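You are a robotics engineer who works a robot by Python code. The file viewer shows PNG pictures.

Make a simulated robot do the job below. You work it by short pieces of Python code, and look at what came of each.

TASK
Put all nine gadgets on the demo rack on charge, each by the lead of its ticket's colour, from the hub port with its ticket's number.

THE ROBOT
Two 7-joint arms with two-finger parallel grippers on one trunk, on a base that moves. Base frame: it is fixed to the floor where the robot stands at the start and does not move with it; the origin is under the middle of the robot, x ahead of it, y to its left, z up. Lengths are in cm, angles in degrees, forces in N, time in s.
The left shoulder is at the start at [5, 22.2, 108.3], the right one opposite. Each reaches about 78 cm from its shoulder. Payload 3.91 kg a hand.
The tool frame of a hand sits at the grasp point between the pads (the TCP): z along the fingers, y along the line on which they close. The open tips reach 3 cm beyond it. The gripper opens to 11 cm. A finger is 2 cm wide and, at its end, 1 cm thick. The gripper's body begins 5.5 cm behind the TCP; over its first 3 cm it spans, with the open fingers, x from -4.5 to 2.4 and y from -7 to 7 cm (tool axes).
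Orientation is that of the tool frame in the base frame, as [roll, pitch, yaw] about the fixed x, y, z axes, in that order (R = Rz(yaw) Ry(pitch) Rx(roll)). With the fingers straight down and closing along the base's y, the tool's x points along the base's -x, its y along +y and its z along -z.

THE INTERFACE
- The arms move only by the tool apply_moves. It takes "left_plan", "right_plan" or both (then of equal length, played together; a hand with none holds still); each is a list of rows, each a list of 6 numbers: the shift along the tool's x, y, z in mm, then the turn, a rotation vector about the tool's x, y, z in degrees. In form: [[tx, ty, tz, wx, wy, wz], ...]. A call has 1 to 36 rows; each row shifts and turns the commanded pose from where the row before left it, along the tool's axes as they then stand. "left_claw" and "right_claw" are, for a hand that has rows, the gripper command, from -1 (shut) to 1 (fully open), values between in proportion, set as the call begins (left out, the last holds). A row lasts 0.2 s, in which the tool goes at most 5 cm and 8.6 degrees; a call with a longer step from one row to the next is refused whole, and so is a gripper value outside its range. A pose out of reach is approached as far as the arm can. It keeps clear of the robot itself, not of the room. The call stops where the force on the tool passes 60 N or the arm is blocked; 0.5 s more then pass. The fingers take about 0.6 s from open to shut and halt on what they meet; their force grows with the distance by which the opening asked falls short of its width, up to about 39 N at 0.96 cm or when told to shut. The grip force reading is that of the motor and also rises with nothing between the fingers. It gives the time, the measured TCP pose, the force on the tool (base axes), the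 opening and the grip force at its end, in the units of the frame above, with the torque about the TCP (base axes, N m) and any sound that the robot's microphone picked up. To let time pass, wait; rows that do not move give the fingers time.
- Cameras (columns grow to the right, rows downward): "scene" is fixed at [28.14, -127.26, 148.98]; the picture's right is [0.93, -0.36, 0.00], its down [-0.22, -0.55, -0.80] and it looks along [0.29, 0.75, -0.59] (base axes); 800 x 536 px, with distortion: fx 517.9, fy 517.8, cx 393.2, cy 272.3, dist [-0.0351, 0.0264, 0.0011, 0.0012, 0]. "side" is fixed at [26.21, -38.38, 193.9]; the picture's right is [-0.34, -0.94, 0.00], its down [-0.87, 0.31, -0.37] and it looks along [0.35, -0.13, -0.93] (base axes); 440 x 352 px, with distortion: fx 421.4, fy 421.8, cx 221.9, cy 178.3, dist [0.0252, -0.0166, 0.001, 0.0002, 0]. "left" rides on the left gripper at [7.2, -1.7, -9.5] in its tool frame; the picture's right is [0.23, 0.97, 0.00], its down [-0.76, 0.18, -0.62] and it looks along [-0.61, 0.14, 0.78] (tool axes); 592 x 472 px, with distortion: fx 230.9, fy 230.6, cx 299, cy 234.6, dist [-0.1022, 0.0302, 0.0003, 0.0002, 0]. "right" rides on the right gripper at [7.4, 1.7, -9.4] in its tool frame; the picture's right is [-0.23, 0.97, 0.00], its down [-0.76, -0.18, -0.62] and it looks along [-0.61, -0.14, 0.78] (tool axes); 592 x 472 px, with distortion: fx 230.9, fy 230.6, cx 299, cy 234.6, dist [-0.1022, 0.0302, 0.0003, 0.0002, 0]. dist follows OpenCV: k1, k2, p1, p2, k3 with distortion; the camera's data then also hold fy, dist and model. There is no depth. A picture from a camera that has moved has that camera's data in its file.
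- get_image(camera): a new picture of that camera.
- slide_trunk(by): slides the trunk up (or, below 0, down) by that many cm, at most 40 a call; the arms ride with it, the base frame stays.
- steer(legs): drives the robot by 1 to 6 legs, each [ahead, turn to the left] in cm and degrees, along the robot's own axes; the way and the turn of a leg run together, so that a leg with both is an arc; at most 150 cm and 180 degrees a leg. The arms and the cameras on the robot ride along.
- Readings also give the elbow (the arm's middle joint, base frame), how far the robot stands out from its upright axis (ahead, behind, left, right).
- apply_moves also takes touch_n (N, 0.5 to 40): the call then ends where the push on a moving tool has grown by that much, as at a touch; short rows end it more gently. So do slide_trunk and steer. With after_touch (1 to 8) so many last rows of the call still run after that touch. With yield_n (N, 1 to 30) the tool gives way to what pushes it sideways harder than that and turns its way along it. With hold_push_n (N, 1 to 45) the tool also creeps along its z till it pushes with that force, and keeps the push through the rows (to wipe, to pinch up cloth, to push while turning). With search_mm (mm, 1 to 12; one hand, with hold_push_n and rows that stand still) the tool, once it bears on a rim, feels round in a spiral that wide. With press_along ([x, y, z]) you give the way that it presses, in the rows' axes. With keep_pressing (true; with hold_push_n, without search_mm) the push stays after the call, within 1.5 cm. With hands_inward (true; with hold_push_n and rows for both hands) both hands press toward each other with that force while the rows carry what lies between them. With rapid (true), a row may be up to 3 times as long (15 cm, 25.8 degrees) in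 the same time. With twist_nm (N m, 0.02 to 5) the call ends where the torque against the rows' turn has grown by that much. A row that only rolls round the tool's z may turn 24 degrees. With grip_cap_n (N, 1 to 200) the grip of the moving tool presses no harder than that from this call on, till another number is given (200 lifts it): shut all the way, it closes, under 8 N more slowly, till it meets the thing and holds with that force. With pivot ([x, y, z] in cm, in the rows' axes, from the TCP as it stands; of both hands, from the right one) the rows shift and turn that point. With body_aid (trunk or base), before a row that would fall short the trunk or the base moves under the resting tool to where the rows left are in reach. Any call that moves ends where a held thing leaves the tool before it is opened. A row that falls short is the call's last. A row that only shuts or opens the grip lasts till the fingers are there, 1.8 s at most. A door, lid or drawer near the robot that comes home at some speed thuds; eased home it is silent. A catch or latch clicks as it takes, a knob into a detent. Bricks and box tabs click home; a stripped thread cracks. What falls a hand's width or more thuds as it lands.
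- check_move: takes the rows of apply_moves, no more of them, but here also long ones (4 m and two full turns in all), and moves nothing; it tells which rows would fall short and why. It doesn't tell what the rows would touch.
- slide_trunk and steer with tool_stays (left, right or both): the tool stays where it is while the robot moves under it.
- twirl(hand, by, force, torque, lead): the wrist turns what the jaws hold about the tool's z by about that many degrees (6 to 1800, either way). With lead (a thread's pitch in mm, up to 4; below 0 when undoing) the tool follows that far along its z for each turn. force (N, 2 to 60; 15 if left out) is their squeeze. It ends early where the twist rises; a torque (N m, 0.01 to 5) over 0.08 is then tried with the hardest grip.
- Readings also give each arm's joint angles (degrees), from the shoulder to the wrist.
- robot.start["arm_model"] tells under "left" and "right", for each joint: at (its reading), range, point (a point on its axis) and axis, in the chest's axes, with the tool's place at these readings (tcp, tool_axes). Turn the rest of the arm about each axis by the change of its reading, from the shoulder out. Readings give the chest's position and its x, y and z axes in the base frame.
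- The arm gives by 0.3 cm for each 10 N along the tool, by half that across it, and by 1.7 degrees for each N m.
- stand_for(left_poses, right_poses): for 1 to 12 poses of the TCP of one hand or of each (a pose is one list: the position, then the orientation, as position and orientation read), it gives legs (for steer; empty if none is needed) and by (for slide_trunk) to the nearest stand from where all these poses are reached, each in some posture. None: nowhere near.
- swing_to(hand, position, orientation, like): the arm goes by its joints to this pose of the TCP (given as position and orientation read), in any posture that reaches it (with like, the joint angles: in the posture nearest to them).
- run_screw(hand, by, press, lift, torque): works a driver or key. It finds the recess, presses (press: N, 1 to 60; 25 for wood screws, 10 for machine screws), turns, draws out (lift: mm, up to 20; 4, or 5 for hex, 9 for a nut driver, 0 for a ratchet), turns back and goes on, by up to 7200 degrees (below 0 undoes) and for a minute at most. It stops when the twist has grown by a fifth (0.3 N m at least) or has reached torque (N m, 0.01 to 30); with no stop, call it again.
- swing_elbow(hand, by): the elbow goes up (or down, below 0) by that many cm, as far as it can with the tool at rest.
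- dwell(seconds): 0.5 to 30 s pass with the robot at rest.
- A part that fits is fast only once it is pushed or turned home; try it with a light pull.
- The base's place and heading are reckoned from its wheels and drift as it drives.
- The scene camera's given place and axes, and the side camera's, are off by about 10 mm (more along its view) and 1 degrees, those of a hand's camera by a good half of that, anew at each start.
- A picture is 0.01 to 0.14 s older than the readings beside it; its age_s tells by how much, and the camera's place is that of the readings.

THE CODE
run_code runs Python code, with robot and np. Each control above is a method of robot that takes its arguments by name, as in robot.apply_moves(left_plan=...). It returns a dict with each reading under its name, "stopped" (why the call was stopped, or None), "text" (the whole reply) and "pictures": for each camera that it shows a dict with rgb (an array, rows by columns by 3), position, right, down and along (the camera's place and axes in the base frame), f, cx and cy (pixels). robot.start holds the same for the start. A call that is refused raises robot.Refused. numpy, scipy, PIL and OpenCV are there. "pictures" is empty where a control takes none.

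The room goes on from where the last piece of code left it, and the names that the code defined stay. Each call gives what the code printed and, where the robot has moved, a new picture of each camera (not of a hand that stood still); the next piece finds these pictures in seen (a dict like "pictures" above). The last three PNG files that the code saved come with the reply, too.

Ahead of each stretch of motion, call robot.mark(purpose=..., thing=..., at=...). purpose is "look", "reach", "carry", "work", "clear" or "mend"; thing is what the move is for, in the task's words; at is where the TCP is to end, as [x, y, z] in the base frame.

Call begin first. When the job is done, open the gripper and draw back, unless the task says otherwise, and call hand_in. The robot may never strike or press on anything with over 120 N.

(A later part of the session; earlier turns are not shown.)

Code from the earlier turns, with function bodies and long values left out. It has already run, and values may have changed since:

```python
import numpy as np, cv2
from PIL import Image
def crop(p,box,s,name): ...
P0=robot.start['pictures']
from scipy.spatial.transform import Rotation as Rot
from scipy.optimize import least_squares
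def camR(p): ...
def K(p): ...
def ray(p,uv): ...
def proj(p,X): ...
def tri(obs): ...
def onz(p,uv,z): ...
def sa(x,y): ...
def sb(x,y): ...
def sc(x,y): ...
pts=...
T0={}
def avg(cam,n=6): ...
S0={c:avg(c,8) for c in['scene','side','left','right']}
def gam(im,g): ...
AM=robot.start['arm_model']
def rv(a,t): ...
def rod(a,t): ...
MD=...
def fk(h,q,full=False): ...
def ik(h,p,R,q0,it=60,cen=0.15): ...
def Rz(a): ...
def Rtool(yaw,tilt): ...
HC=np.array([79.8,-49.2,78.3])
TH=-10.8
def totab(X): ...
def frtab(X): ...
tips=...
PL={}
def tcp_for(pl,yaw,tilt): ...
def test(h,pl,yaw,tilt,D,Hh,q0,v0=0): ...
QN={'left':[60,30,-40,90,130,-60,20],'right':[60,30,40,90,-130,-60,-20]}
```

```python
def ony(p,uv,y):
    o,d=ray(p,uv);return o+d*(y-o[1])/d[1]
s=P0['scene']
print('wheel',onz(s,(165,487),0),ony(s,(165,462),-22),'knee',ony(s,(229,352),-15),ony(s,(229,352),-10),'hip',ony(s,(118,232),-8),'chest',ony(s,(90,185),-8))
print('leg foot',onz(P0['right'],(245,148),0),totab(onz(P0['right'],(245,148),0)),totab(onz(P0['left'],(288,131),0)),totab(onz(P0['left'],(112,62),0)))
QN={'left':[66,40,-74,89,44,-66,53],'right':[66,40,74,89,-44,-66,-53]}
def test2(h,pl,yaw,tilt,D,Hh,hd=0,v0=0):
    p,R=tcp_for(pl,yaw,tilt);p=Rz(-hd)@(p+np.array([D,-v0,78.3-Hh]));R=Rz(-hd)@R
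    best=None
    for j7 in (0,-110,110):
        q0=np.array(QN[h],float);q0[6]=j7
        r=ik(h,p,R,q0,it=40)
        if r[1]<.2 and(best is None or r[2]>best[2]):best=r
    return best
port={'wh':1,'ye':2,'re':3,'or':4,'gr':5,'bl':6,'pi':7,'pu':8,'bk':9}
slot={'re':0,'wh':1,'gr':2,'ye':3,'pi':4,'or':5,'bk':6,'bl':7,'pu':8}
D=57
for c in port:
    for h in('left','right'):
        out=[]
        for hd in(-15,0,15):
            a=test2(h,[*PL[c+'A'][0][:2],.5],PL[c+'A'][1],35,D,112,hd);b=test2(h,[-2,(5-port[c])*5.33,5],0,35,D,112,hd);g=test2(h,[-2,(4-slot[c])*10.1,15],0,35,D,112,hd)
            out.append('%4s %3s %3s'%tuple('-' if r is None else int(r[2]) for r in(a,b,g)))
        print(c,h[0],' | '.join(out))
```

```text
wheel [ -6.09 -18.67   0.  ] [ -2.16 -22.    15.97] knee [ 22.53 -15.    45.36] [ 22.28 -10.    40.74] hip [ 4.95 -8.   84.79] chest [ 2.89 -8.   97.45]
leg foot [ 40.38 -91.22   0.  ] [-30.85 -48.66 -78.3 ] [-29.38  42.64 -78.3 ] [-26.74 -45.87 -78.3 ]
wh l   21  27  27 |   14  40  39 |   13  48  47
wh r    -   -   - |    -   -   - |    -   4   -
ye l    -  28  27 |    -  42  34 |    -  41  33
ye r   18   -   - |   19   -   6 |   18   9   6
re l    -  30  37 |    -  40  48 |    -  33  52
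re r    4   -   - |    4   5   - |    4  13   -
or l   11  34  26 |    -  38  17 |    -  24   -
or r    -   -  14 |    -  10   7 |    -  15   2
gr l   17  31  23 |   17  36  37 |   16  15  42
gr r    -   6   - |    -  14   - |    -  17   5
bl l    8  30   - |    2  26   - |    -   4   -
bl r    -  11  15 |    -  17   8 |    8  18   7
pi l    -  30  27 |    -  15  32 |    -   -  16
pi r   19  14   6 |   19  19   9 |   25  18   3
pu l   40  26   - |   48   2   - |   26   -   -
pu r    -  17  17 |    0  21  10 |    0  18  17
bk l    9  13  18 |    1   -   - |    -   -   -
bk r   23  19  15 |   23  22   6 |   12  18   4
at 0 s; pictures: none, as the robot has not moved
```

```python
QN['right']=list(QN['left'])
def test2(h,pl,yaw,tilt,D,Hh,hd=0,v0=0):
    p,R=tcp_for(pl,yaw,tilt);p=Rz(-hd)@(p+np.array([D,-v0,78.3-Hh]));R=Rz(-hd)@R
    best=None
    for j7 in (0,-110,110):
        q0=np.array(QN[h],float);q0[6]=j7
        r=ik(h,p,R,q0,it=25)
        if r[1]<.3 and(best is None or r[2]>best[2]):best=r
    return best
for D,Hh in((57,112),(52,112)):
  print(D,Hh)
  for c in port:
    for h in('left','right'):
        out=[]
        for hd in(-15,0,15):
            a=test2(h,[*PL[c+'A'][0][:2],.5],PL[c+'A'][1],35,D,Hh,hd);b=test2(h,[-2,(5-port[c])*5.33,5],0,35,D,Hh,hd);g=test2(h,[-2,(4-slot[c])*10.1,15],0,35,D,Hh,hd)
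            out.append('%4s %3s %3s'%tuple('-' if r is None else int(r[2]) for r in(a,b,g)))
        print(c,h[0],' | '.join(out))
```

```text
57 112
wh l   22  27  27 |   13  40  39 |   11  49  48
wh r    -   -   - |    -   -   - |    -  13   -
ye l    -  28  27 |    -  42  33 |    -  41  33
ye r   26   -   - |   28   2  17 |   23  26  24
re l    -  30  37 |    -  41  48 |    -  33  52
re r    2   -   - |    4  15   - |    0  30   -
or l   11  34  24 |    -  38  17 |    -  24   -
or r   16   4  33 |    5  26  33 |    -  30  27
gr l   15  31  23 |   14  36  37 |   13  15  43
gr r    -  15   - |   13  36   - |   31  31  18
bl l    8  30   - |    2  26   - |    -   4   -
bl r    -  24  48 |    6  38  39 |   28  34  27
pi l    -  30  25 |    -  15  30 |    -   -  16
pi r   46  33  16 |   41  41  30 |   29  30  25
pu l   40  26   - |   47   2   - |   26   -   -
pu r    -  41  52 |    5  42  48 |    2  28  37
bk l    7  13  18 |    1   -   - |    -   -   -
bk r   36  49  43 |   23  40  37 |   12  27  23
52 112
wh l   20  16  16 |   15  28  27 |   12  43  41
wh r    -   -   - |    -   -   - |    -  15   -
ye l    -  17  16 |    -  30  29 |    -  44  34
ye r   24   -   0 |   22   6  19 |   14  25  20
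re l    -  19  27 |    -  33  36 |    -  38  49
re r    1   -   - |    2  18   - |    -  24   -
or l    7  24  20 |    -  32  19 |    -  29   0
or r    7  10  34 |    -  28  29 |    -  24  16
gr l    9  25  12 |   15  31  25 |   15  20  39
gr r    -  20   - |   14  31   - |   30  25  19
bl l   11  24   - |   10  28   - |    1  10   -
bl r    -  29  41 |    9  32  27 |   28  24  16
pi l    -  24  21 |    -  18  26 |    -   -  20
pi r   42  38  20 |   30  33  26 |   19  19  21
pu l   29  25   - |   43   6   - |   31   -   -
pu r    1  44  49 |    1  30  36 |    1  17  27
bk l    2  15  19 |    2   -   - |    -   -   -
bk r   25  43  39 |   13  28  25 |    3  16  12
at 0 s; pictures: none, as the robot has not moved
```

```python
st=frtab([-56,0,0])[:2];d=st-np.array([-0.09,0.33]);a=np.degrees(np.arctan2(d[1],d[0]));L=np.linalg.norm(d)
print(st,a,L)
robot.mark(purpose="reach",thing="leads and hub on the table",at=[58.0,-46.5,118.7])
r=robot.steer(legs=[[0,float(a-0.1)],[float(L),0],[0,float(TH-a)]])
print(r['text'])
```

```text
[ 24.79 -38.71] -57.48660987157769 46.29221752216739
t: 7.5
left_position: [56.64, -46.13, 118.56]
left_orientation: [-180.0, 0.0, 168.4]
left_ft_force: [0.2, -0.1, -0.5]
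left_torque: [-0.01, -0.01, 0.02]
left_finger_gap: 11.0
left_finger_force: 0.0
left_joint angles: [128.6, 8.4, -80.9, 79.3, 126.8, -108.9, 80.4]
left_elbow: [55.67, -19.41, 127.21]
right_position: [28.17, -95.25, 114.91]
right_orientation: [180.0, -0.1, 168.6]
right_ft_force: [-0.7, -0.8, 1.2]
right_torque: [-0.03, 0.02, 0.01]
right_finger_gap: 11.01
right_finger_force: 0.1
right_joint angles: [126.0, 12.1, 62.6, 92.8, 52.9, 103.5, 61.8]
right_elbow: [44.56, -72.83, 125.49]
trunk travel left (down, up): [-32.5, 15.7]
robot x, y, heading: [23.53, -37.51, -11.3]
stands out: [38.6, 29.3, 30.8, 62.4]
chest position: [23.53, -37.79, 108.19]
chest axes: [[0.9798, -0.1997, 0.0001], [0.1997, 0.9798, 0.0003], [-0.0002, -0.0003, 1.0]]
at 7 s; pictures: scene, right, left, side
```

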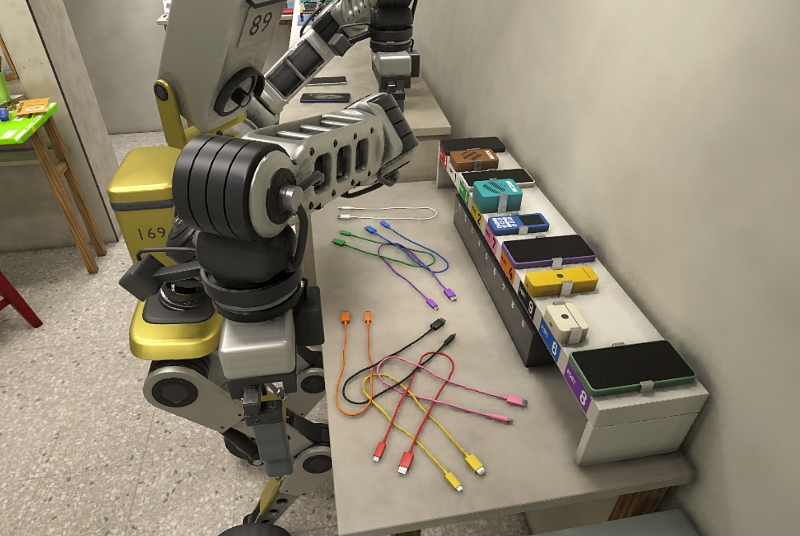

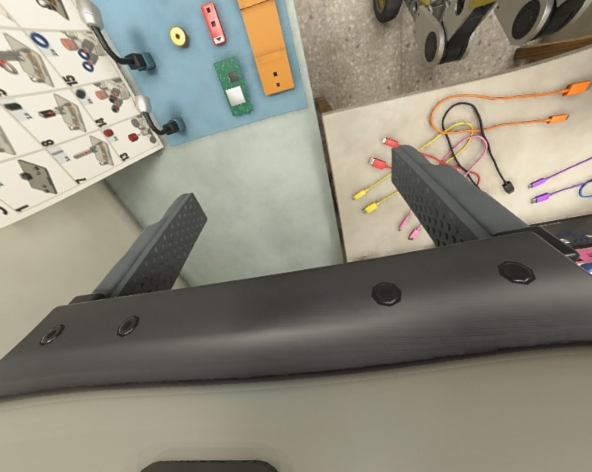

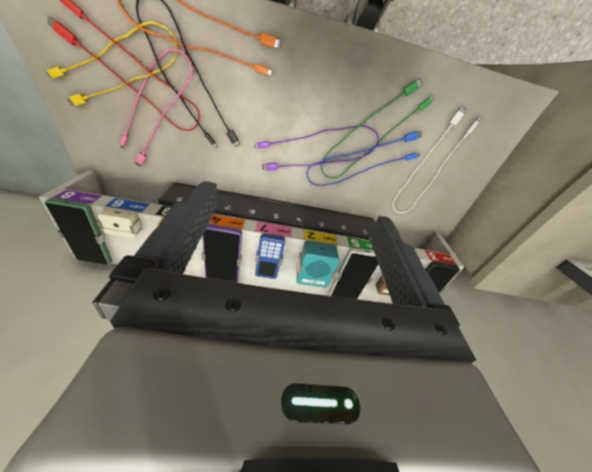

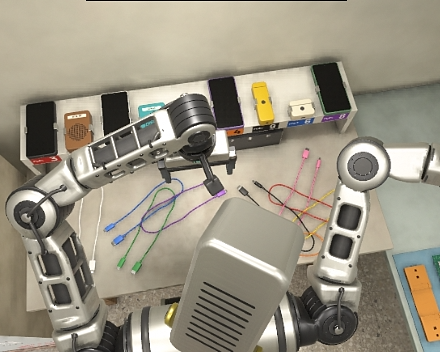

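```python
def poseof(r,h): return np.array(r[h+'_position'],float),Rot.from_euler('xyz',r[h+'_orientation'],degrees=True).as_matrix()
last=r
S1={c:avg(c,10) for c in['left','right']}
def show(p,box=None,s=3,name='a.png',flip=True,g=1,pts=None,step=20,key='f32',stretch=False):
    im=p.get(key,p['rgb']).astype(np.float32)
    if box is None: box=(0,0,im.shape[1],im.shape[0])
    x0,y0,x1,y1=[int(round(b)) for b in box];x0=max(x0,0);y0=max(y0,0);x1=min(x1,im.shape[1]);y1=min(y1,im.shape[0])
    c=im[y0:y1,x0:x1]
    if stretch:
        lo,hi=np.percentile(c,stretch);c=(c-lo)/(hi-lo)*255
    c=255*(c.clip(0,255)/255)**g
    c=cv2.resize(c,None,fx=s,fy=s,interpolation=cv2.INTER_CUBIC).clip(0,255).astype(np.uint8)
    if flip:c=c[::-1,::-1]
    c=np.ascontiguousarray(c);H,W=c.shape[:2]
    def m(u,v):
        X=(u-x0+.5)*s-.5;Y=(v-y0+.5)*s-.5
        return (W-1-X,H-1-Y) if flip else (X,Y)
    if step:
        for u in range(-(-x0//step)*step,x1,step):
            X=int(round(m(u,0)[0]));cv2.line(c,(X,0),(X,7),(255,255,0),1);cv2.putText(c,str(u),(X-13,20),0,.42,(255,255,0),1)
        for v in range(-(-y0//step)*step,y1,step):
            Y=int(round(m(0,v)[1]));cv2.line(c,(0,Y),(7,Y),(255,255,0),1);cv2.putText(c,str(v),(9,Y+4),0,.42,(255,255,0),1)
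    if pts is not None:
        for q in np.atleast_2d(pts):
            X,Y=m(*q[:2]);cv2.circle(c,(int(round(X*16)),int(round(Y*16))),32,(255,0,0),-1,cv2.LINE_AA,4)
    if name: Image.fromarray(c).save(name)
    global UN
    def un(X,Y):
        if flip:X=W-1-X;Y=H-1-Y
        return ((X+.5)/s-.5+x0,(Y+.5)/s-.5+y0)
    UN[name]=un
    return c
UN={}
MOUNT0={}
for h in('left','right'):
    p,R=poseof(last,h);c=S1[h]
    MOUNT0[h]=(R.T@(c['position']-p),Rot.from_matrix(R.T@camR(c).T).as_matrix());print(h,MOUNT0[h][0],MOUNT0[h][1].round(3).tolist())
def tipcorners(g): return np.array([[x,s*(g/2+t),3] for s in(-1,1) for t in(0,1) for x in(-1,1)],float)
def toolproj(h,X,M=None):
    M=M or MOUNT0;c=dict(S1[h]);c['position']=M[h][0];c['right'],c['down'],c['along']=M[h][1].T;return proj(c,X)
show(S1['left'],(30,0,500,300),3,'a.png')
a=[show(S1['left'],(160,170,240,260),5,None,g=.6,pts=toolproj('left',tipcorners(11))),show(S1['left'],(355,200,435,290),5,None,g=.6,pts=toolproj('left',tipcorners(11)))]
b=[show(S1['right'],(145,180,225,270),5,None,g=.6,pts=toolproj('right',tipcorners(11))),show(S1['right'],(380,130,460,220),5,None,g=.6,pts=toolproj('right',tipcorners(11)))]
Image.fromarray(np.vstack([np.hstack(a[::-1]),np.hstack(b[::-1])])).save('b.png')
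print(toolproj('left',tipcorners(11)),toolproj('right',tipcorners(11)))
```

```text
left [ 7.41 -1.62 -9.47] [[0.229, -0.762, -0.606], [0.973, 0.179, 0.142], [0.0, -0.623, 0.783]]
right [ 7.54  1.84 -9.36] [[-0.227, -0.76, -0.609], [0.974, -0.177, -0.143], [0.0, -0.626, 0.78]]
[[208.69 202.18]
 [208.72 173.14]
 [192.86 199.22]
 [191.53 169.82]
 [371.21 233.48]
 [383.89 209.78]
 [384.14 236.04]
 [397.6  212.87]] [[224.23 235.43]
 [211.38 211.98]
 [211.38 237.93]
 [197.75 215.01]
 [386.45 204.62]
 [386.27 175.8 ]
 [402.32 201.68]
 [403.52 172.49]]
at 7 s; pictures: a.png, b.png
```

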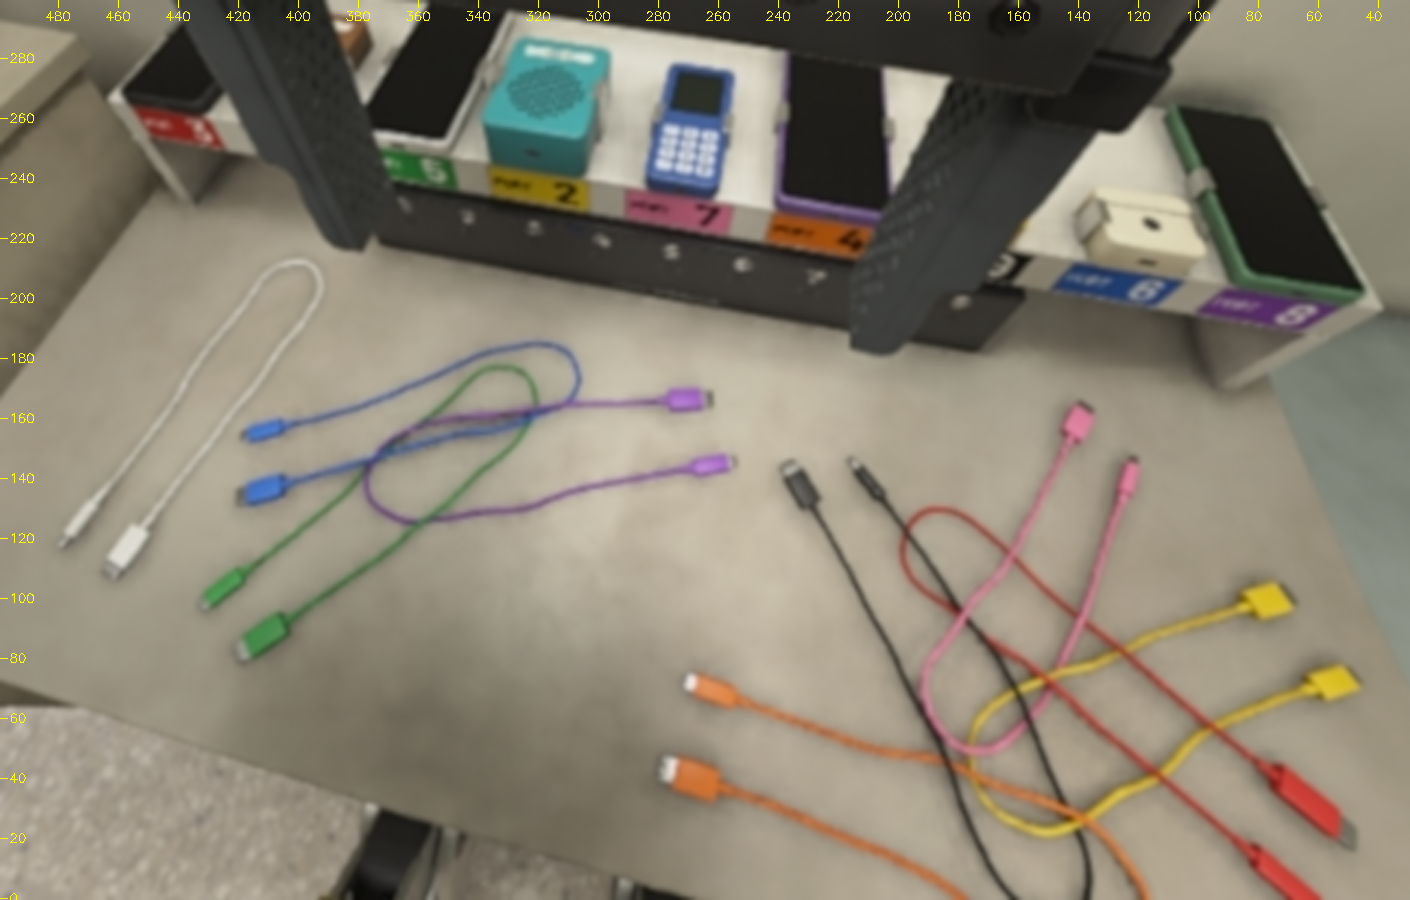

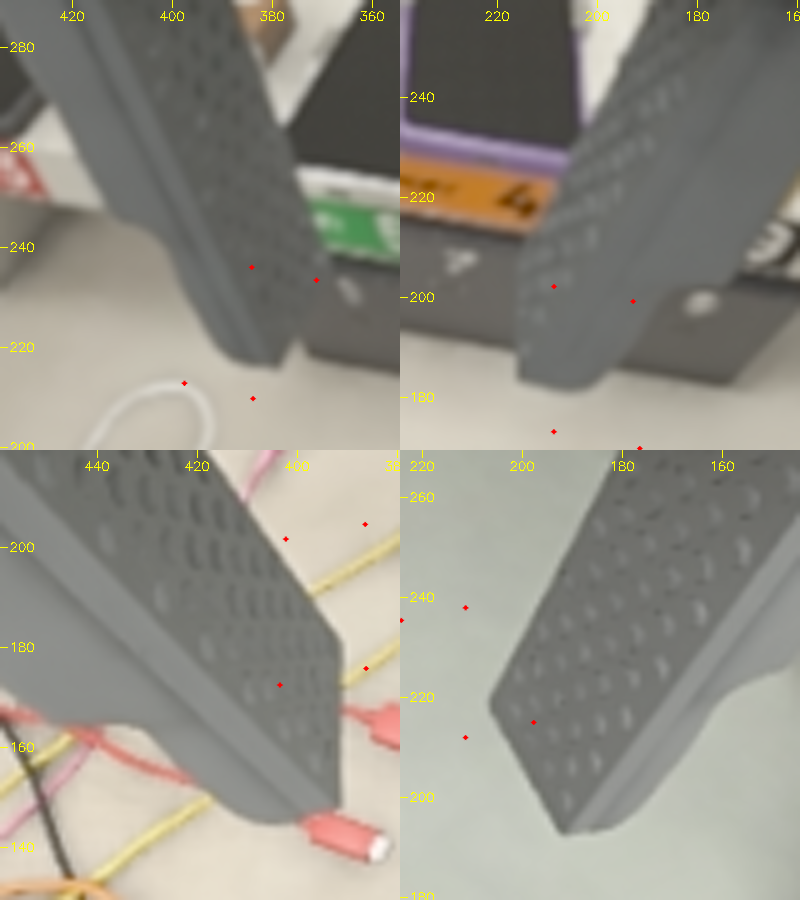

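```python
def blob(p,uv,rad,mode='col',thr=.5):
    # centroid of the blob whose colour is that at uv
    im=p.get('f32',p['rgb']).astype(np.float32);s=4
    x0=int(max(uv[0]-rad,0));y0=int(max(uv[1]-rad,0));c=im[y0:int(uv[1]+rad+1),x0:int(uv[0]+rad+1)]
    c=cv2.resize(c,None,fx=s,fy=s,interpolation=cv2.INTER_CUBIC)
    bg=np.median(np.concatenate([c[0],c[-1],c[:,0],c[:,-1]]),0)
    d=np.linalg.norm(c-bg,axis=2) if mode=='col' else (c-bg).mean(2)*(1 if mode=='br' else -1)
    yy,xx=np.mgrid[:d.shape[0],:d.shape[1]];w=np.clip(d-thr*d.max(),0,None)
    return np.array([((w*xx).sum()/w.sum()+.5)/s-.5+x0,((w*yy).sum()/w.sum()+.5)/s-.5+y0])
t=[]
for h,cs in(('left',[(378,216),(367,237),(216,183),(216,208)]),('right',[(391,148),(391,181),(192,193),(206.5,219)])):
    t.append(np.hstack([show(S1[h],(u-12,v-12,u+12,v+12),12,None,flip=False,step=5,stretch=[2,98],pts=[(u,v)]) for u,v in np.round(cs)]))
Image.fromarray(np.vstack(t)).save('a.png')
show(S1['right'],(310,20,592,270),4,'b.png')
for h,cs in(('left',[(161,295),(233,305),(388,324),(441,329)]),('right',[(52,334),(128,326),(386,293),(517,272)])):
    print(h,[blob(S1[h],c,22 if c[0]>380 and h=='right' else 14,'dk',.4) for c in cs])
```

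```text
left [array([162.43, 293.28]), array([232.49, 304.1 ]), array([387.41, 322.64]), array([439.71, 327.46])]
right [array([ 54.49, 333.34]), array([129.48, 325.28]), array([385.73, 293.39]), array([515.  , 272.13])]
at 7 s; pictures: a.png, b.png
```

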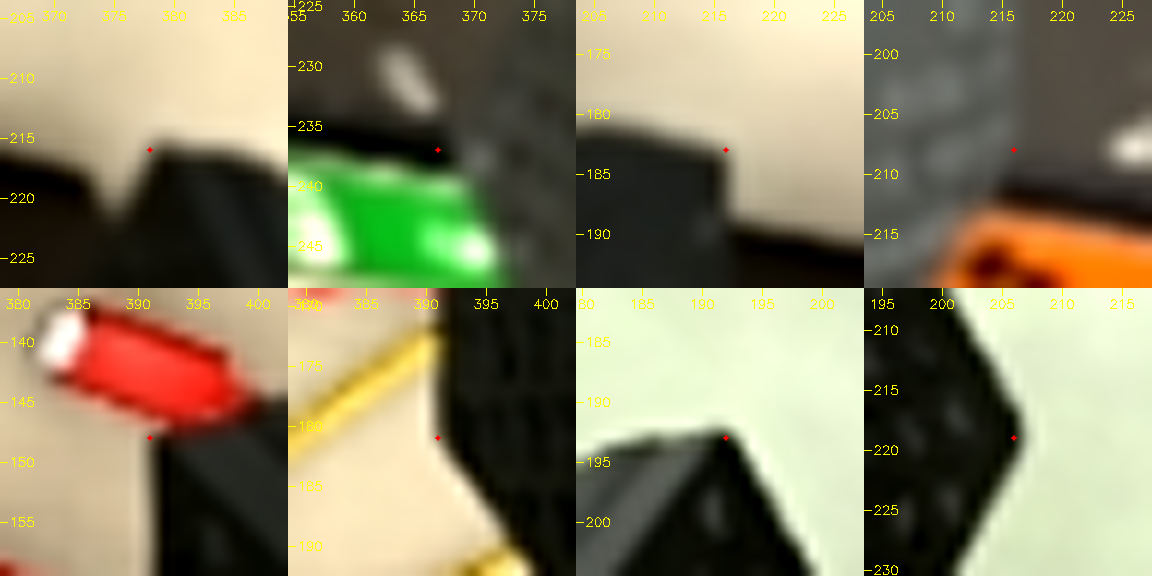

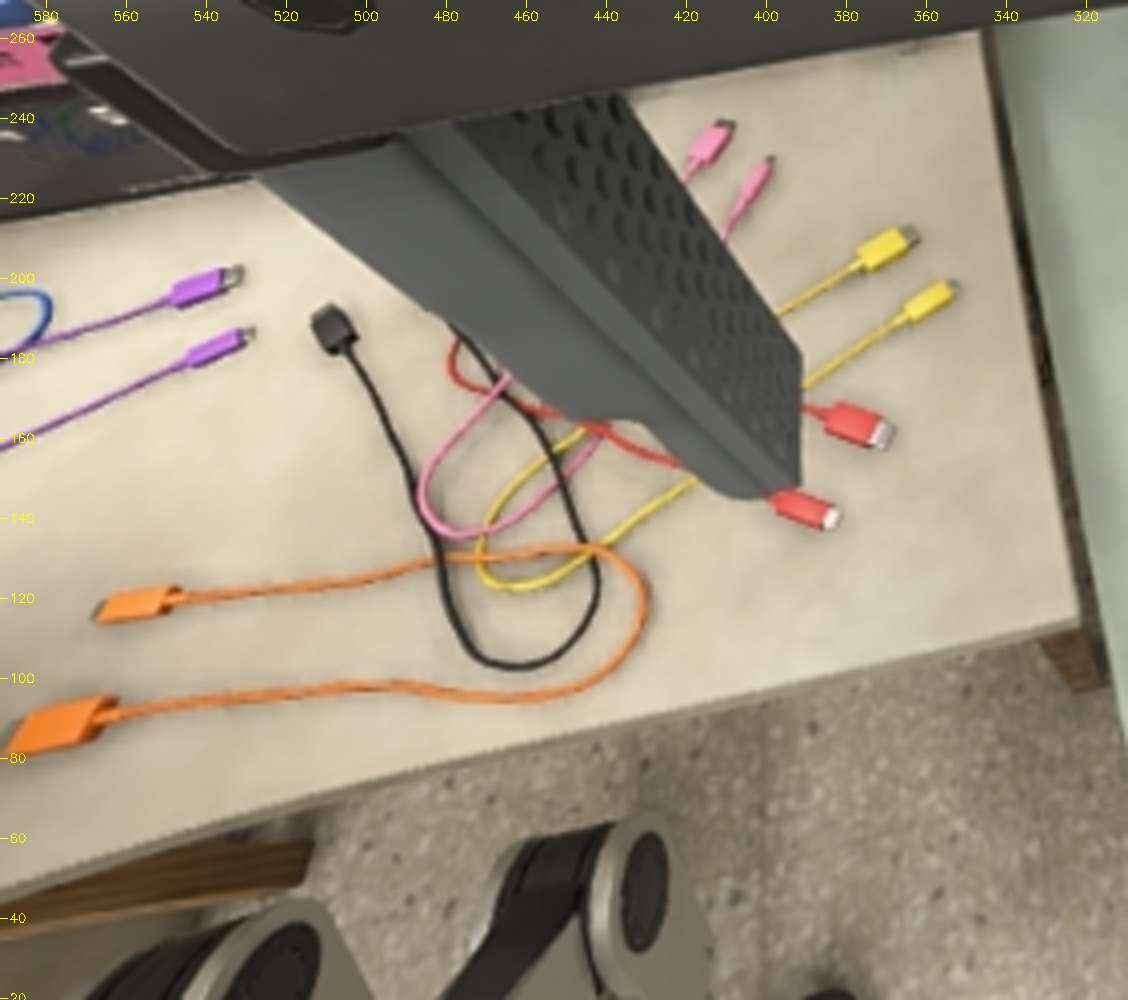

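```python
def chroma_blob(p,uv,rad,op):
    im=p.get('f32',p['rgb']).astype(np.float32);s=4
    x0=int(max(uv[0]-rad,0));y0=int(max(uv[1]-rad,0));c=im[y0:int(uv[1]+rad+1),x0:int(uv[0]+rad+1)]
    c=cv2.resize(c,None,fx=s,fy=s,interpolation=cv2.INTER_CUBIC)
    bg=np.median(np.concatenate([c[0],c[-1],c[:,0],c[:,-1]]),0)
    j,i=int((uv[0]-x0+.5)*s),int((uv[1]-y0+.5)*s);fg=c[i-2:i+3,j-2:j+3].mean((0,1))
    f=lambda z:z-z.mean(-1,keepdims=True)*0.85
    w=f(fg)-f(bg);d=((f(c)-f(bg))@w)/(w@w)
    m=(d>.5).astype(np.uint8);m=cv2.morphologyEx(m,cv2.MORPH_OPEN,cv2.getStructuringElement(cv2.MORPH_ELLIPSE,(op,op)))
    n,lab=cv2.connectedComponents(m)
    if lab[i,j]==0: return np.array(uv,float)
    yy,xx=np.nonzero(lab==lab[i,j]);return np.array([(xx.mean()+.5)/s-.5+x0,(yy.mean()+.5)/s-.5+y0])
VIEWS={'scene':dict(p=S0['scene'],cam='scene',st=None),'side':dict(p=S0['side'],cam='side',st=None),
 'L0':dict(p=S0['left'],cam='left',st=0),'R0':dict(p=S0['right'],cam='right',st=0),'L1':dict(p=S1['left'],cam='left',st=1),'R1':dict(p=S1['right'],cam='right',st=1)}
OBS=[]
def addplug(v,k,uv,rad=12,op=11):
    q=np.array(uv,float) if k[:2] in('wh','bk') else chroma_blob(VIEWS[v]['p'],uv,rad,op)
    if np.linalg.norm(q-uv)>2.5: print('far',v,k,q,uv);q=np.array(uv,float)
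    OBS.append((v,k,q,.6))
for k,(a,b) in pts.items():
    if k in tips: addplug('side',k,a,8,9);addplug('scene',k,b,14,13)
    else: OBS.append(('side',k,np.array(a),.7));OBS.append(('scene',k,np.array(b),.7))
f0=lambda x,y:((x+.5)/4-.5,(y+.5)/4-.5+60)
for k,q in dict(orA=(188,238),orS=(204,319),bkA=(175,493),bkS=(86,482),puS=(292,536),puA=(340,601),grA=(716,447),whA=(903,550),whS=(967,586)).items(): addplug('L0',k,f0(*q))
for k,q in dict(n8=(60,692),n5=(337,766),tabFL=(1220,515)).items(): OBS.append(('L0',k,np.array(f0(*q)),.7))
f0=lambda x,y:((x+.5)/5-.5+160,(y+.5)/5-.5+190)
for k,q in dict(orA=(903,210),orS=(885,279),reS=(280,265),reA=(252,319),yeS=(211,402),yeA=(266,447)).items(): addplug('R0',k,f0(*q),10,9)
f0=lambda x,y:((1409-x+.5)/3-.5+30,(899-y+.5)/3-.5)
for k,q in dict(whS=(80,520),whA=(128,548),blS=(265,431),blA=(264,490),grS=(226,585),grA=(266,635),puA=(686,400),puS=(712,465),orS=(716,690),orA=(695,779),bkA=(801,487),bkS=(870,482),piA=(1077,423),piS=(1128,482),yeA=(1267,601),yeS=(1333,683),reA=(1308,801)).items(): addplug('L1',k,f0(*q),16,15)
for k,q in dict(n1=(404,206),n5=(671,252),n9=(961,301),budsbtn=(1153,224),budsport=(1148,262),tealport=(533,153),hubBR=(978,352),hubBL=(378,246),rackFRtop=(1383,305),rackFLtop=(108,98),rackFRbot=(1226,389)).items(): OBS.append(('L1',k,np.array(f0(*q)),.7))
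f0=UN['b.png']
for k,q in dict(puA=(199,288),puS=(214,349),orS=(137,604),reA=(851,423),yeA=(884,250),yeS=(928,302),piA=(708,146),piS=(756,181),bkA=(335,332)).items(): addplug('R1',k,f0(*q),16,15)
TOBS=[('left',[1,5.5,3],(378.3,215.5),.6),('left',[-1,5.5,3],(368,234.5),1.5),('left',[1,-5.5,3],(216.3,182.8),.6),('left',[-1,-5.5,3],(216.5,208),1.5),
('right',[1,5.5,3],(391.1,147.8),.6),('right',[-1,5.5,3],(391.1,181),.7),('right',[1,-5.5,3],(192.3,192.3),.6),('right',[-1,-5.5,3],(206.8,218.5),.6)]
BOLT={'left':[(161.5,294),(232.7,304.5),(387.8,323.2),(440.5,328.2)],'right':[(53,333.8),(128.5,325.6),(386,293.3),(516,272.2)]}
CAL={};WP={}
def cor(p,c6):
    q=dict(p);R=camR(p).T;R=Rot.from_matrix(R).as_matrix();q['position']=np.array(p['position'])+R@c6[:3];q['right'],q['down'],q['along']=(R@Rot.from_rotvec(np.radians(c6[3:])).as_matrix()).T;return q
def moved(p,dx,ctr):
    q=dict(p);R=Rot.from_rotvec(np.radians(dx[3:])).as_matrix();q['position']=R@(np.array(p['position'])-ctr)+ctr+dx[:3]
    for k in('right','down','along'):q[k]=R@p[k]
    return q
def mkmount(h):
    s=1 if h=='right' else -1
    al=np.array([-.607,-.1415*s,.782]);rt=np.array([-.227*s,.974,0]);al/=np.linalg.norm(al);rt-=al*(al@rt);rt/=np.linalg.norm(rt)
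    c={k:S1[h][k] for k in('f','fy','cx','cy','dist')};c.update(position=np.array([7.33,1.7*s,-9.43]),right=rt,down=np.cross(al,rt),along=al);return c
NOM={h:mkmount(h) for h in('left','right')}
def bundle(verbose=True):
    names=sorted({o[1] for o in OBS});hv=[v for v in VIEWS if VIEWS[v]['st'] is not None];sts=sorted({VIEWS[v]['st'] for v in hv}-{1})
    blocks=[('c',c,6) for c in('scene','side','left','right')]+[('v',v,6) for v in hv]+[('s',s,3) for s in sts]+[('p',n,3) for n in names]+[('b',0,4),('f',0,2),('z',0,2)]
    x0=[];sl={}
    for t,n,k in blocks:
        sl[t,n]=slice(len(x0),len(x0)+k)
        d=CAL.get((t,n))
        if d is None: d=(T0[n] if n in T0 else tri([(VIEWS[o[0]]['p'],o[2]) for o in OBS if o[1]==n])[0]) if t=='p' else {'b':[2.4,-5.9,2,4],'f':[1,3],'z':[78.8,0]}.get(t,np.zeros(k))
        x0+=list(d)
    def view(x,v):
        V=VIEWS[v];p=V['p']
        if V['st'] is not None:
            p=moved(p,x[sl['v',v]],np.array(p['position']))
            if V['st']!=1: s=x[sl['s',V['st']]];p=moved(p,np.array([s[0],s[1],0,0,0,s[2]]),np.array([12.,-20,0]))
        return cor(p,x[sl['c',V['cam']]])
    byv={v:[o for o in OBS if o[0]==v] for v in VIEWS}
    def res(x,det=False):
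        r=[];D={}
        for v,os in byv.items():
            if not os: continue
            e=proj(view(x,v),[x[sl['p',o[1]]] for o in os])-np.array([o[2] for o in os]);D[v]=[(o[1],ee) for o,ee in zip(os,e)]
            r.append((e/np.array([o[3] for o in os])[:,None]).ravel())
        fw,fz=x[sl['f',0]]
        for h,X,uv,sg in TOBS:
            e=proj(cor(NOM[h],x[sl['c',h]]),[X[0]*fw,X[1],fz])[0]-uv;r.append(e/sg);D.setdefault('f'+h,[]).append((str(X),e))
        b=x[sl['b',0]]
        for h in BOLT:
            e=proj(cor(NOM[h],x[sl['c',h]]),[[b[0],y,b[1]] for y in(-b[3],-b[2],b[2],b[3])])-BOLT[h];r.append(e.ravel()/1.2);D['b'+h]=[('b',ee) for ee in e]
        r.append([(fw-1)/.05,(fz-3)/.05,(b[0]-2.4)/.2])
        for c in('scene','side'): r.append(x[sl['c',c]]/np.array([1,1,2,1,1,1]))
        for c in('left','right'): r.append(x[sl['c',c]]/np.array([.6,.6,.8,.6,.6,.6]))
        for v in hv: r.append(x[sl['v',v]]/np.array([.1,.1,.1,.15,.15,.15]))
        for s in sts: r.append(x[sl['s',s]]/1.5)
        z=x[sl['z',0]][0];r.append([x[sl['z',0]][1]])
        r.append([(x[sl['p',k]][2]-z+(0.1 if k[2]=='S' else 0))/.08 for k in tips])
        return D if det else np.concatenate(r)
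    s=least_squares(res,np.array(x0,float),loss='soft_l1',f_scale=2,max_nfev=30);x=s.x
    for k in sl:CAL[k]=x[sl[k]].copy()
    for n in names:WP[n]=CAL['p',n]
    if verbose:
        for v,l in res(x,True).items(): print(v,round(np.sqrt(np.mean([e@e for n,e in l])),2),[(n,e.round(1)) for n,e in l if np.linalg.norm(e)>1.6])
        for k in sl:
            if k[0] in'csbfz':print(k,CAL[k])
    return s
s=bundle()
for k in WP: print(k,WP[k],totab(WP[k]))
```

```text
scene 0.32 []
side 0.34 []
L0 0.67 [('tabFL', array([0.1, 1.9]))]
R0 0.17 []
L1 0.3 []
R1 0.29 []
fleft 0.76 []
fright 0.21 []
bleft 0.38 []
bright 0.42 []
('c', 'scene') [-0.86 -0.57  0.26 -0.67 -0.67 -0.59]
('c', 'side') [ 0.46  0.85  0.55 -0.24  0.73  0.33]
('c', 'left') [ 0.04 -0.34 -1.21 -0.19 -0.02  0.2 ]
('c', 'right') [ 0.51  0.75  1.78 -0.33  0.03  0.08]
('s', 0) [-0.42  0.41  0.01]
('b', 0) [ 2.28 -6.25  2.49  4.55]
('f', 0) [0.94 3.  ]
('z', 0) [80.22  0.  ]
bkA [ 61.51 -59.55  80.14] [-16.02 -13.59   1.84]
bkS [ 61.9  -64.34  80.16] [-14.75 -18.23   1.86]
blA [ 60.25 -22.65  80.22] [-24.18  22.42   1.92]
blS [ 64.43 -21.31  80.12] [-20.32  24.52   1.82]
budsbtn [ 72.93 -79.95  95.84] [ -0.99 -31.49  17.54]
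budsport [ 70.99 -79.57  94.46] [ -2.97 -31.48  16.16]
grA [ 51.5  -25.31  80.24] [-32.28  18.17   1.94]
grS [ 54.   -21.72  80.12] [-30.49  22.16   1.82]
hubBL [ 81.37 -25.87  79.49] [-2.83 23.21  1.19]
hubBR [ 72.05 -75.22  79.82] [ -2.74 -27.01   1.52]
hubTL [ 81.51 -26.01  87.92] [-2.67 23.1   9.62]
n1 [ 80.27 -30.06  86.67] [-3.13 18.89  8.37]
n5 [ 76.48 -50.48  86.69] [-3.02 -1.87  8.39]
n8 [ 73.61 -65.87  86.69] [ -2.95 -17.54   8.39]
n9 [ 72.59 -71.06  86.7 ] [ -2.98 -22.83   8.4 ]
orA [ 45.2  -51.66  80.21] [-33.52  -8.9    1.91]
orS [ 49.46 -52.97  80.12] [-29.1   -9.38   1.82]
piA [ 65.96 -80.97  80.19] [ -7.64 -33.8    1.89]
piS [ 61.8  -83.17  80.13] [-11.32 -36.74   1.83]
puA [ 67.8  -51.61  80.25] [-11.33  -4.61   1.95]
puS [ 63.07 -53.2   80.12] [-15.69  -7.06   1.82]
rackBRtop [ 84.76 -97.94  92.94] [ 14.01 -46.95  14.64]
rackFLtop [85.31 -6.23 93.  ] [-2.64 43.24 14.7 ]
rackFRbot [ 68.84 -94.94  79.63] [ -2.19 -46.98   1.33]
rackFRtop [ 68.72 -94.97  93.11] [ -2.31 -47.03  14.81]
reA [ 44.92 -85.2   80.29] [-27.52 -41.9    1.99]
reS [ 41.89 -82.05  80.13] [-31.09 -39.37   1.83]
tabFL [50.42  4.19 79.34] [-38.87  46.94   1.04]
tealport [ 78.23 -40.92  95.28] [-3.09  7.84 16.98]
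torchbtn [ 78.42 -70.9   95.74] [  2.71 -21.57  17.44]
torchport [ 72.9  -69.85  94.41] [ -2.91 -21.58  16.11]
whA [ 55.89 -14.26  80.21] [-30.04  29.84   1.91]
whS [ 57.46 -10.12  80.16] [-29.27  34.2    1.86]
yeA [ 54.15 -89.01  80.21] [-17.73 -43.91   1.91]
yeS [ 50.  -90.4  80.1] [-21.55 -46.05   1.8 ]
at 7 s; pictures: none, as the robot has not moved
```

```python
HC=np.array([76.5,-50.48,79.75]);TH=-10.6
def cview(v):
    V=VIEWS[v];p=V['p']
    if V['st'] is not None:
        if ('v',v) in CAL:p=moved(p,CAL['v',v],np.array(p['position']))
        if V['st']!=1: s=CAL['s',V['st']];p=moved(p,np.array([s[0],s[1],0,0,0,s[2]]),np.array([12.,-20,0]))
    return cor(p,CAL['c',V['cam']])
for k in tips:
    c=cview('side');a=onz(c,pts[k][0],80.2);b=onz(c,sa(*tips[k]),80.2);d=b-a
    PL[k]=(totab(WP[k]),np.degrees(np.arctan2(d[1],d[0]))-TH)
def chest(r=None):
    r=r or last;return np.array(r['chest position']),Rot.from_matrix(np.array(r['chest axes']).T).as_matrix()
def gp(pl,yaw,tilt=35):
    # TCP pose (base frame) whose lowest finger corner is at table-frame point pl
    R=Rtool(yaw+TH,tilt);return frtab(pl)-R@np.array([1,0,3.]),R
def reach(h,p,R,dz=0,hd=0):
    c,C=chest();C=C@Rz(hd);best=None
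    for j7 in (0,-110,110):
        q0=np.array(QN[h],float);q0[6]=j7
        r=ik(h,C.T@(p-c-[0,0,dz]),C.T@R,q0,it=25)
        if r[1]<.3 and(best is None or r[2]>best[2]):best=r
    return best
for dz in(0,8,14):
  print('dz',dz)
  for c,h in[('wh','left'),('gr','left'),('bl','left'),('pu','left'),('pu','right'),('or','left'),('or','right'),('bk','right'),('pi','right'),('ye','right'),('re','right')]:
    out=[]
    for hd in(-12,0,12):
        a=reach(h,*gp([*PL[c+'A'][0][:2],0],PL[c+'A'][1]),dz,hd);b=reach(h,*gp([-2,(5-port[c])*5.2,4.5],0),dz,hd)
        out.append('%4s %3s'%tuple('-' if r is None else int(r[2]) for r in(a,b)))
    print(c,h[0],' | '.join(out))
```

```text
dz 0
wh l   14  20 |    9  31 |    9  42
gr l   12  25 |   12  30 |   12  18
bl l    7  25 |    9  24 |    0   8
pu l   35  19 |   47   1 |   31   -
pu r    4  43 |    3  33 |    3  22
or l    5  27 |    -  31 |    -  28
or r    6  16 |    -  30 |    -  26
bk r   25  44 |   14  32 |    5  22
pi r   40  40 |   33  35 |   23  24
ye r   22   - |   24  11 |   18  26
re r    1   6 |    0  22 |    4  26
dz 8
wh l   24  26 |   17  36 |   15  48
gr l   18  30 |   16  33 |   16  17
bl l   13  30 |    7  23 |    0   7
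pu l   42  18 |   45   0 |   28   -
pu r    4  50 |    4  38 |    1  27
or l    4  32 |    -  36 |    -  27
or r   15  15 |    7  31 |    0  31
bk r   32  49 |   23  37 |   14  27
pi r   48  42 |   40  40 |   31  29
ye r   29   - |   32  10 |   26  27
re r    4   5 |    8  21 |    4  30
dz 14
wh l   30  32 |   23  43 |   20  50
gr l   23  36 |   20  31 |   18  15
bl l   11  35 |    5  21 |    -   5
pu l   51  15 |   42   - |   26   -
pu r    -  48 |   10  44 |    6  34
or l    4  38 |    -  41 |    -  25
or r   24  13 |   17  29 |   11  36
bk r   41  55 |   31  44 |   24  34
pi r   55  40 |   49  47 |   40  36
ye r   36   - |   38   8 |   35  25
re r    9   3 |    9  19 |   10  35
at 7 s; pictures: none, as the robot has not moved
```

```python
from scipy.interpolate import BSpline
CMD={};YT={};LOG=[]
def sync(h,r=None):
    CMD[h]=poseof(r or last,h)
def state(h,near=None,pose=None):
    # [u,v,z of the lowest finger corner in the table frame, yaw, tilt, roll]
    p,R=pose or CMD[h];B=Rz(-TH)@R@Rtool(0,0).T
    a=Rot.from_matrix(B).as_euler('ZXY',degrees=True);y=a[0]
    near=YT.get(h,0) if near is None else near;y+=360*round((near-y)/360)
    return np.r_[totab(p+R@np.array([1,0,3.])),y,-a[2],a[1]]
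def spose(s):
    R=Rz(TH)@Rot.from_euler('ZXY',[s[3],s[5] if len(s)>5 else 0,-s[4]],degrees=True).as_matrix()@Rtool(0,0)
    return frtab(s[:3])-R@np.array([1,0,3.]),R
def curve(ctrl):
    C=np.array([list(c)+[0]*(6-len(c)) for c in ctrl],float);n=len(C);k=min(3,n-1)
    return BSpline(np.r_[[0]*k,np.linspace(0,1,n-k+1),[1]*k],C,k)
def sample(h,ctrl,v=4.0,w=8.0,n=None,ease=True):
    f=curve([state(h)]+list(ctrl));t=np.linspace(0,1,201);Ps=[spose(s) for s in f(t)]
    d=[max(np.linalg.norm(b[0]-a[0])/v,Rot.from_matrix(a[1].T@b[1]).magnitude()/np.radians(w))+1e-9 for a,b in zip(Ps,Ps[1:])]
    S=np.r_[0,np.cumsum(d)];L=S[-1]
    N=n or (int(np.ceil(L+2)) if ease and L>1 else int(np.ceil(L)))
    wts=np.ones(N)
    if ease and N>=5: wts[[0,-1]]=.3;wts[[1,-2]]=.7
    elif ease and N>=3: wts[[0,-1]]=.5
    return f(np.interp(np.cumsum(wts)/wts.sum()*L,S,t))
def torows(h,states):
    p,R=CMD[h];rows=[]
    for s in states:
        p2,R2=spose(s);rows.append([float(x) for x in np.r_[R.T@(p2-p)*10,Rot.from_matrix(R.T@R2).as_rotvec(degrees=True)]]);p,R=p2,R2
    return rows
def claw(g): return float(np.clip(2*g/11-1,-1,1))
def brief(r,h):
    s=state(h,pose=poseof(r,h))
    print(h,'t',r['t'],'stop:',r['stopped'],'| at',s,'F(tab)',Rz(-TH)@np.array(r[h+'_ft_force']),'gap',r[h+'_finger_gap'],r[h+'_finger_force'],'q',np.round(r[h+'_joint angles']).astype(int).tolist(),'zc',r['chest position'][2])
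    known=('t:','left_','right_','trunk travel','robot x','stands out','chest ')
    for l in r['text'].split('\n'):
        if l.strip() and not l.startswith(known):print('   >',l)
def play(plans,gaps={},quiet=False,**kw):
    global last
    N=len(next(iter(plans.values())))
    nch=-(-N//36);cuts=np.linspace(0,N,nch+1).round().astype(int)
    for a,b in zip(cuts,cuts[1:]):
        args={h+'_plan':torows(h,S[a:b]) for h,S in plans.items()}
        for h,g in gaps.items():args[h+'_claw']=claw(g)
        r=robot.apply_moves(**args,**kw);last=r;LOG.append(r)
        for h,S in plans.items():
            YT[h]=S[b-1][3];CMD[h]=spose(S[b-1]);pm,Rm=poseof(r,h)
            if r['stopped'] or np.linalg.norm(pm-CMD[h][0])>.6 or Rot.from_matrix(Rm.T@CMD[h][1]).magnitude()>.03 or 'hold_push_n' in kw: sync(h);print('  (resync)')
            if not quiet or r['stopped']:brief(r,h)
        if r['stopped']:break
    return r
def mark(purpose,thing,s): robot.mark(purpose=purpose,thing=thing,at=[round(float(x),1) for x in spose(s)[0]])
def check(h,states):
    if len(states)>36: states=states[np.linspace(0,len(states)-1,36).round().astype(int)]
    r=robot.check_move(**{h+'_plan':torows(h,states)});print('check:',r['text']);return r
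print(np.abs(spose([0,0,0,20,35])[1]-Rtool(20+TH,35)).max())
def backoff(k,d): 
    u,y=PL[k];return [u[0]-d*np.cos(np.radians(y)),u[1]-d*np.sin(np.radians(y))]
goal=backoff('whA',1.0)+[4.5,PL['whA'][1]-360,35]
mark('reach','white lead, hub plug',goal)
last=robot.slide_trunk(by=12);print(last['chest position'],last['stopped'])
sync('left');sync('right');print(state('left'),state('right'),goal)
s0=state('left')
S=sample('left',[[-20,20,30,-70,12],[goal[0],goal[1],16,goal[3]+25,32],goal]);print(len(S))
r=check('left',S)
```

```text
1.1102230246251565e-16
[23.59, -37.74, 120.17] None
[-21.33   0.72  47.81  -1.     0.    -0.  ] [-40.2  -52.79  43.91  -0.8   -0.1    0.  ] [np.float64(-25.93157596255464), np.float64(31.681144465593544), 4.5, np.float64(-187.12640943860413), 35]
26
check: every row is in reach
at 9 s; pictures: scene, right, left, side
```

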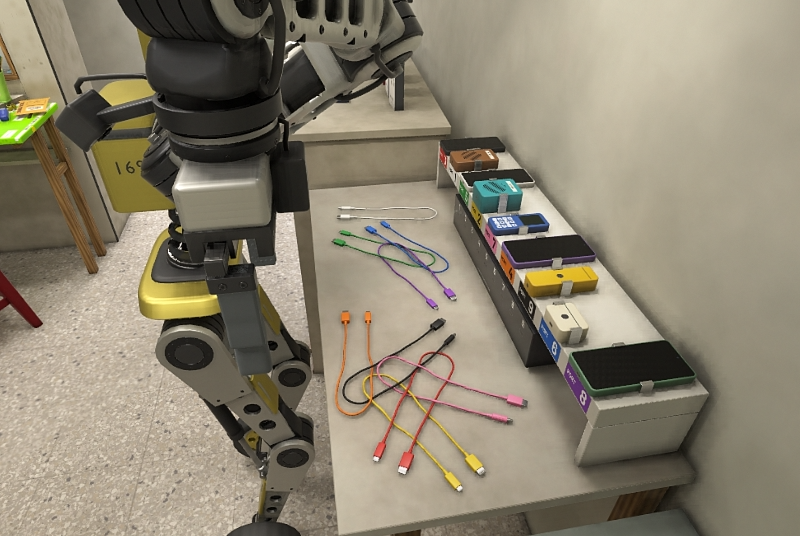

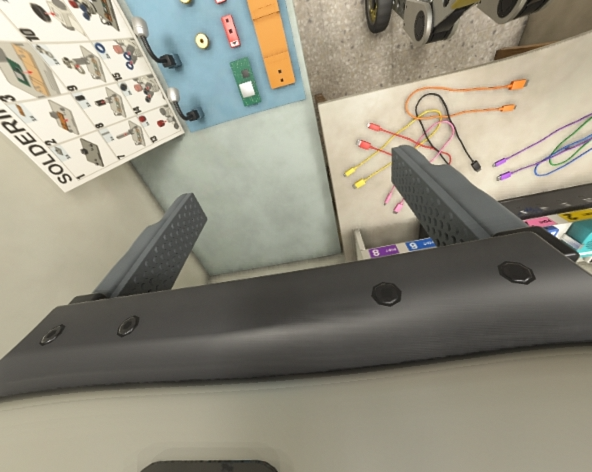

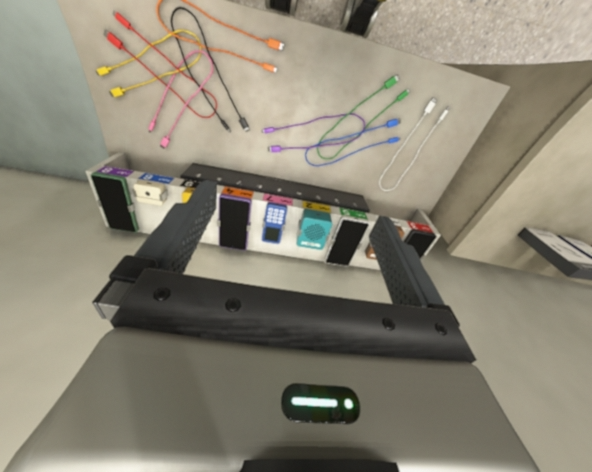

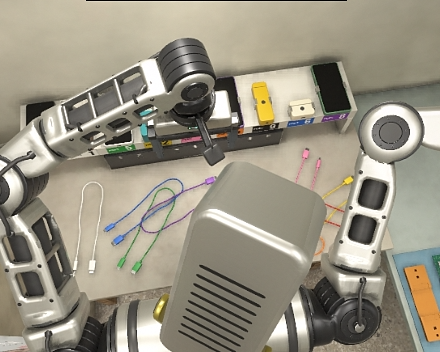

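```python
S2={c:avg(c,6) for c in['left','right']}
r=play({'left':S},{'left':3.8})
A1=avg('left',10)
def hc(p,h): return cor(p,CAL['c',h])
q=proj(hc(A1,'left'),WP['whA'])[0];print(q)
show(A1,(q[0]-90,q[1]-70,q[0]+90,q[1]+70),6,'a.png',pts=proj(hc(A1,'left'),[WP['whA'],WP['whS']]),step=10)
p,R=poseof(r,'left');print(R.T@(A1['position']-p),CMD['left'][1].T@(A1['position']-CMD['left'][0]))
```

```text
left t 15.2 stop: None | at [ -25.9    31.77    4.48 -187.14   35.2     0.08] F(tab) [-0.92  0.03  0.  ] gap 3.79 0.0 q [65, 59, -92, 104, 94, -97, -141] zc 120.45
   > left joints allow a turn about the tool's z of: [30.0, -310.0]
[307.37 153.95]
[ 7.12 -1.69 -9.46] [ 7.2  -1.79 -9.43]
at 15 s; pictures: scene, left, side, a.png
```

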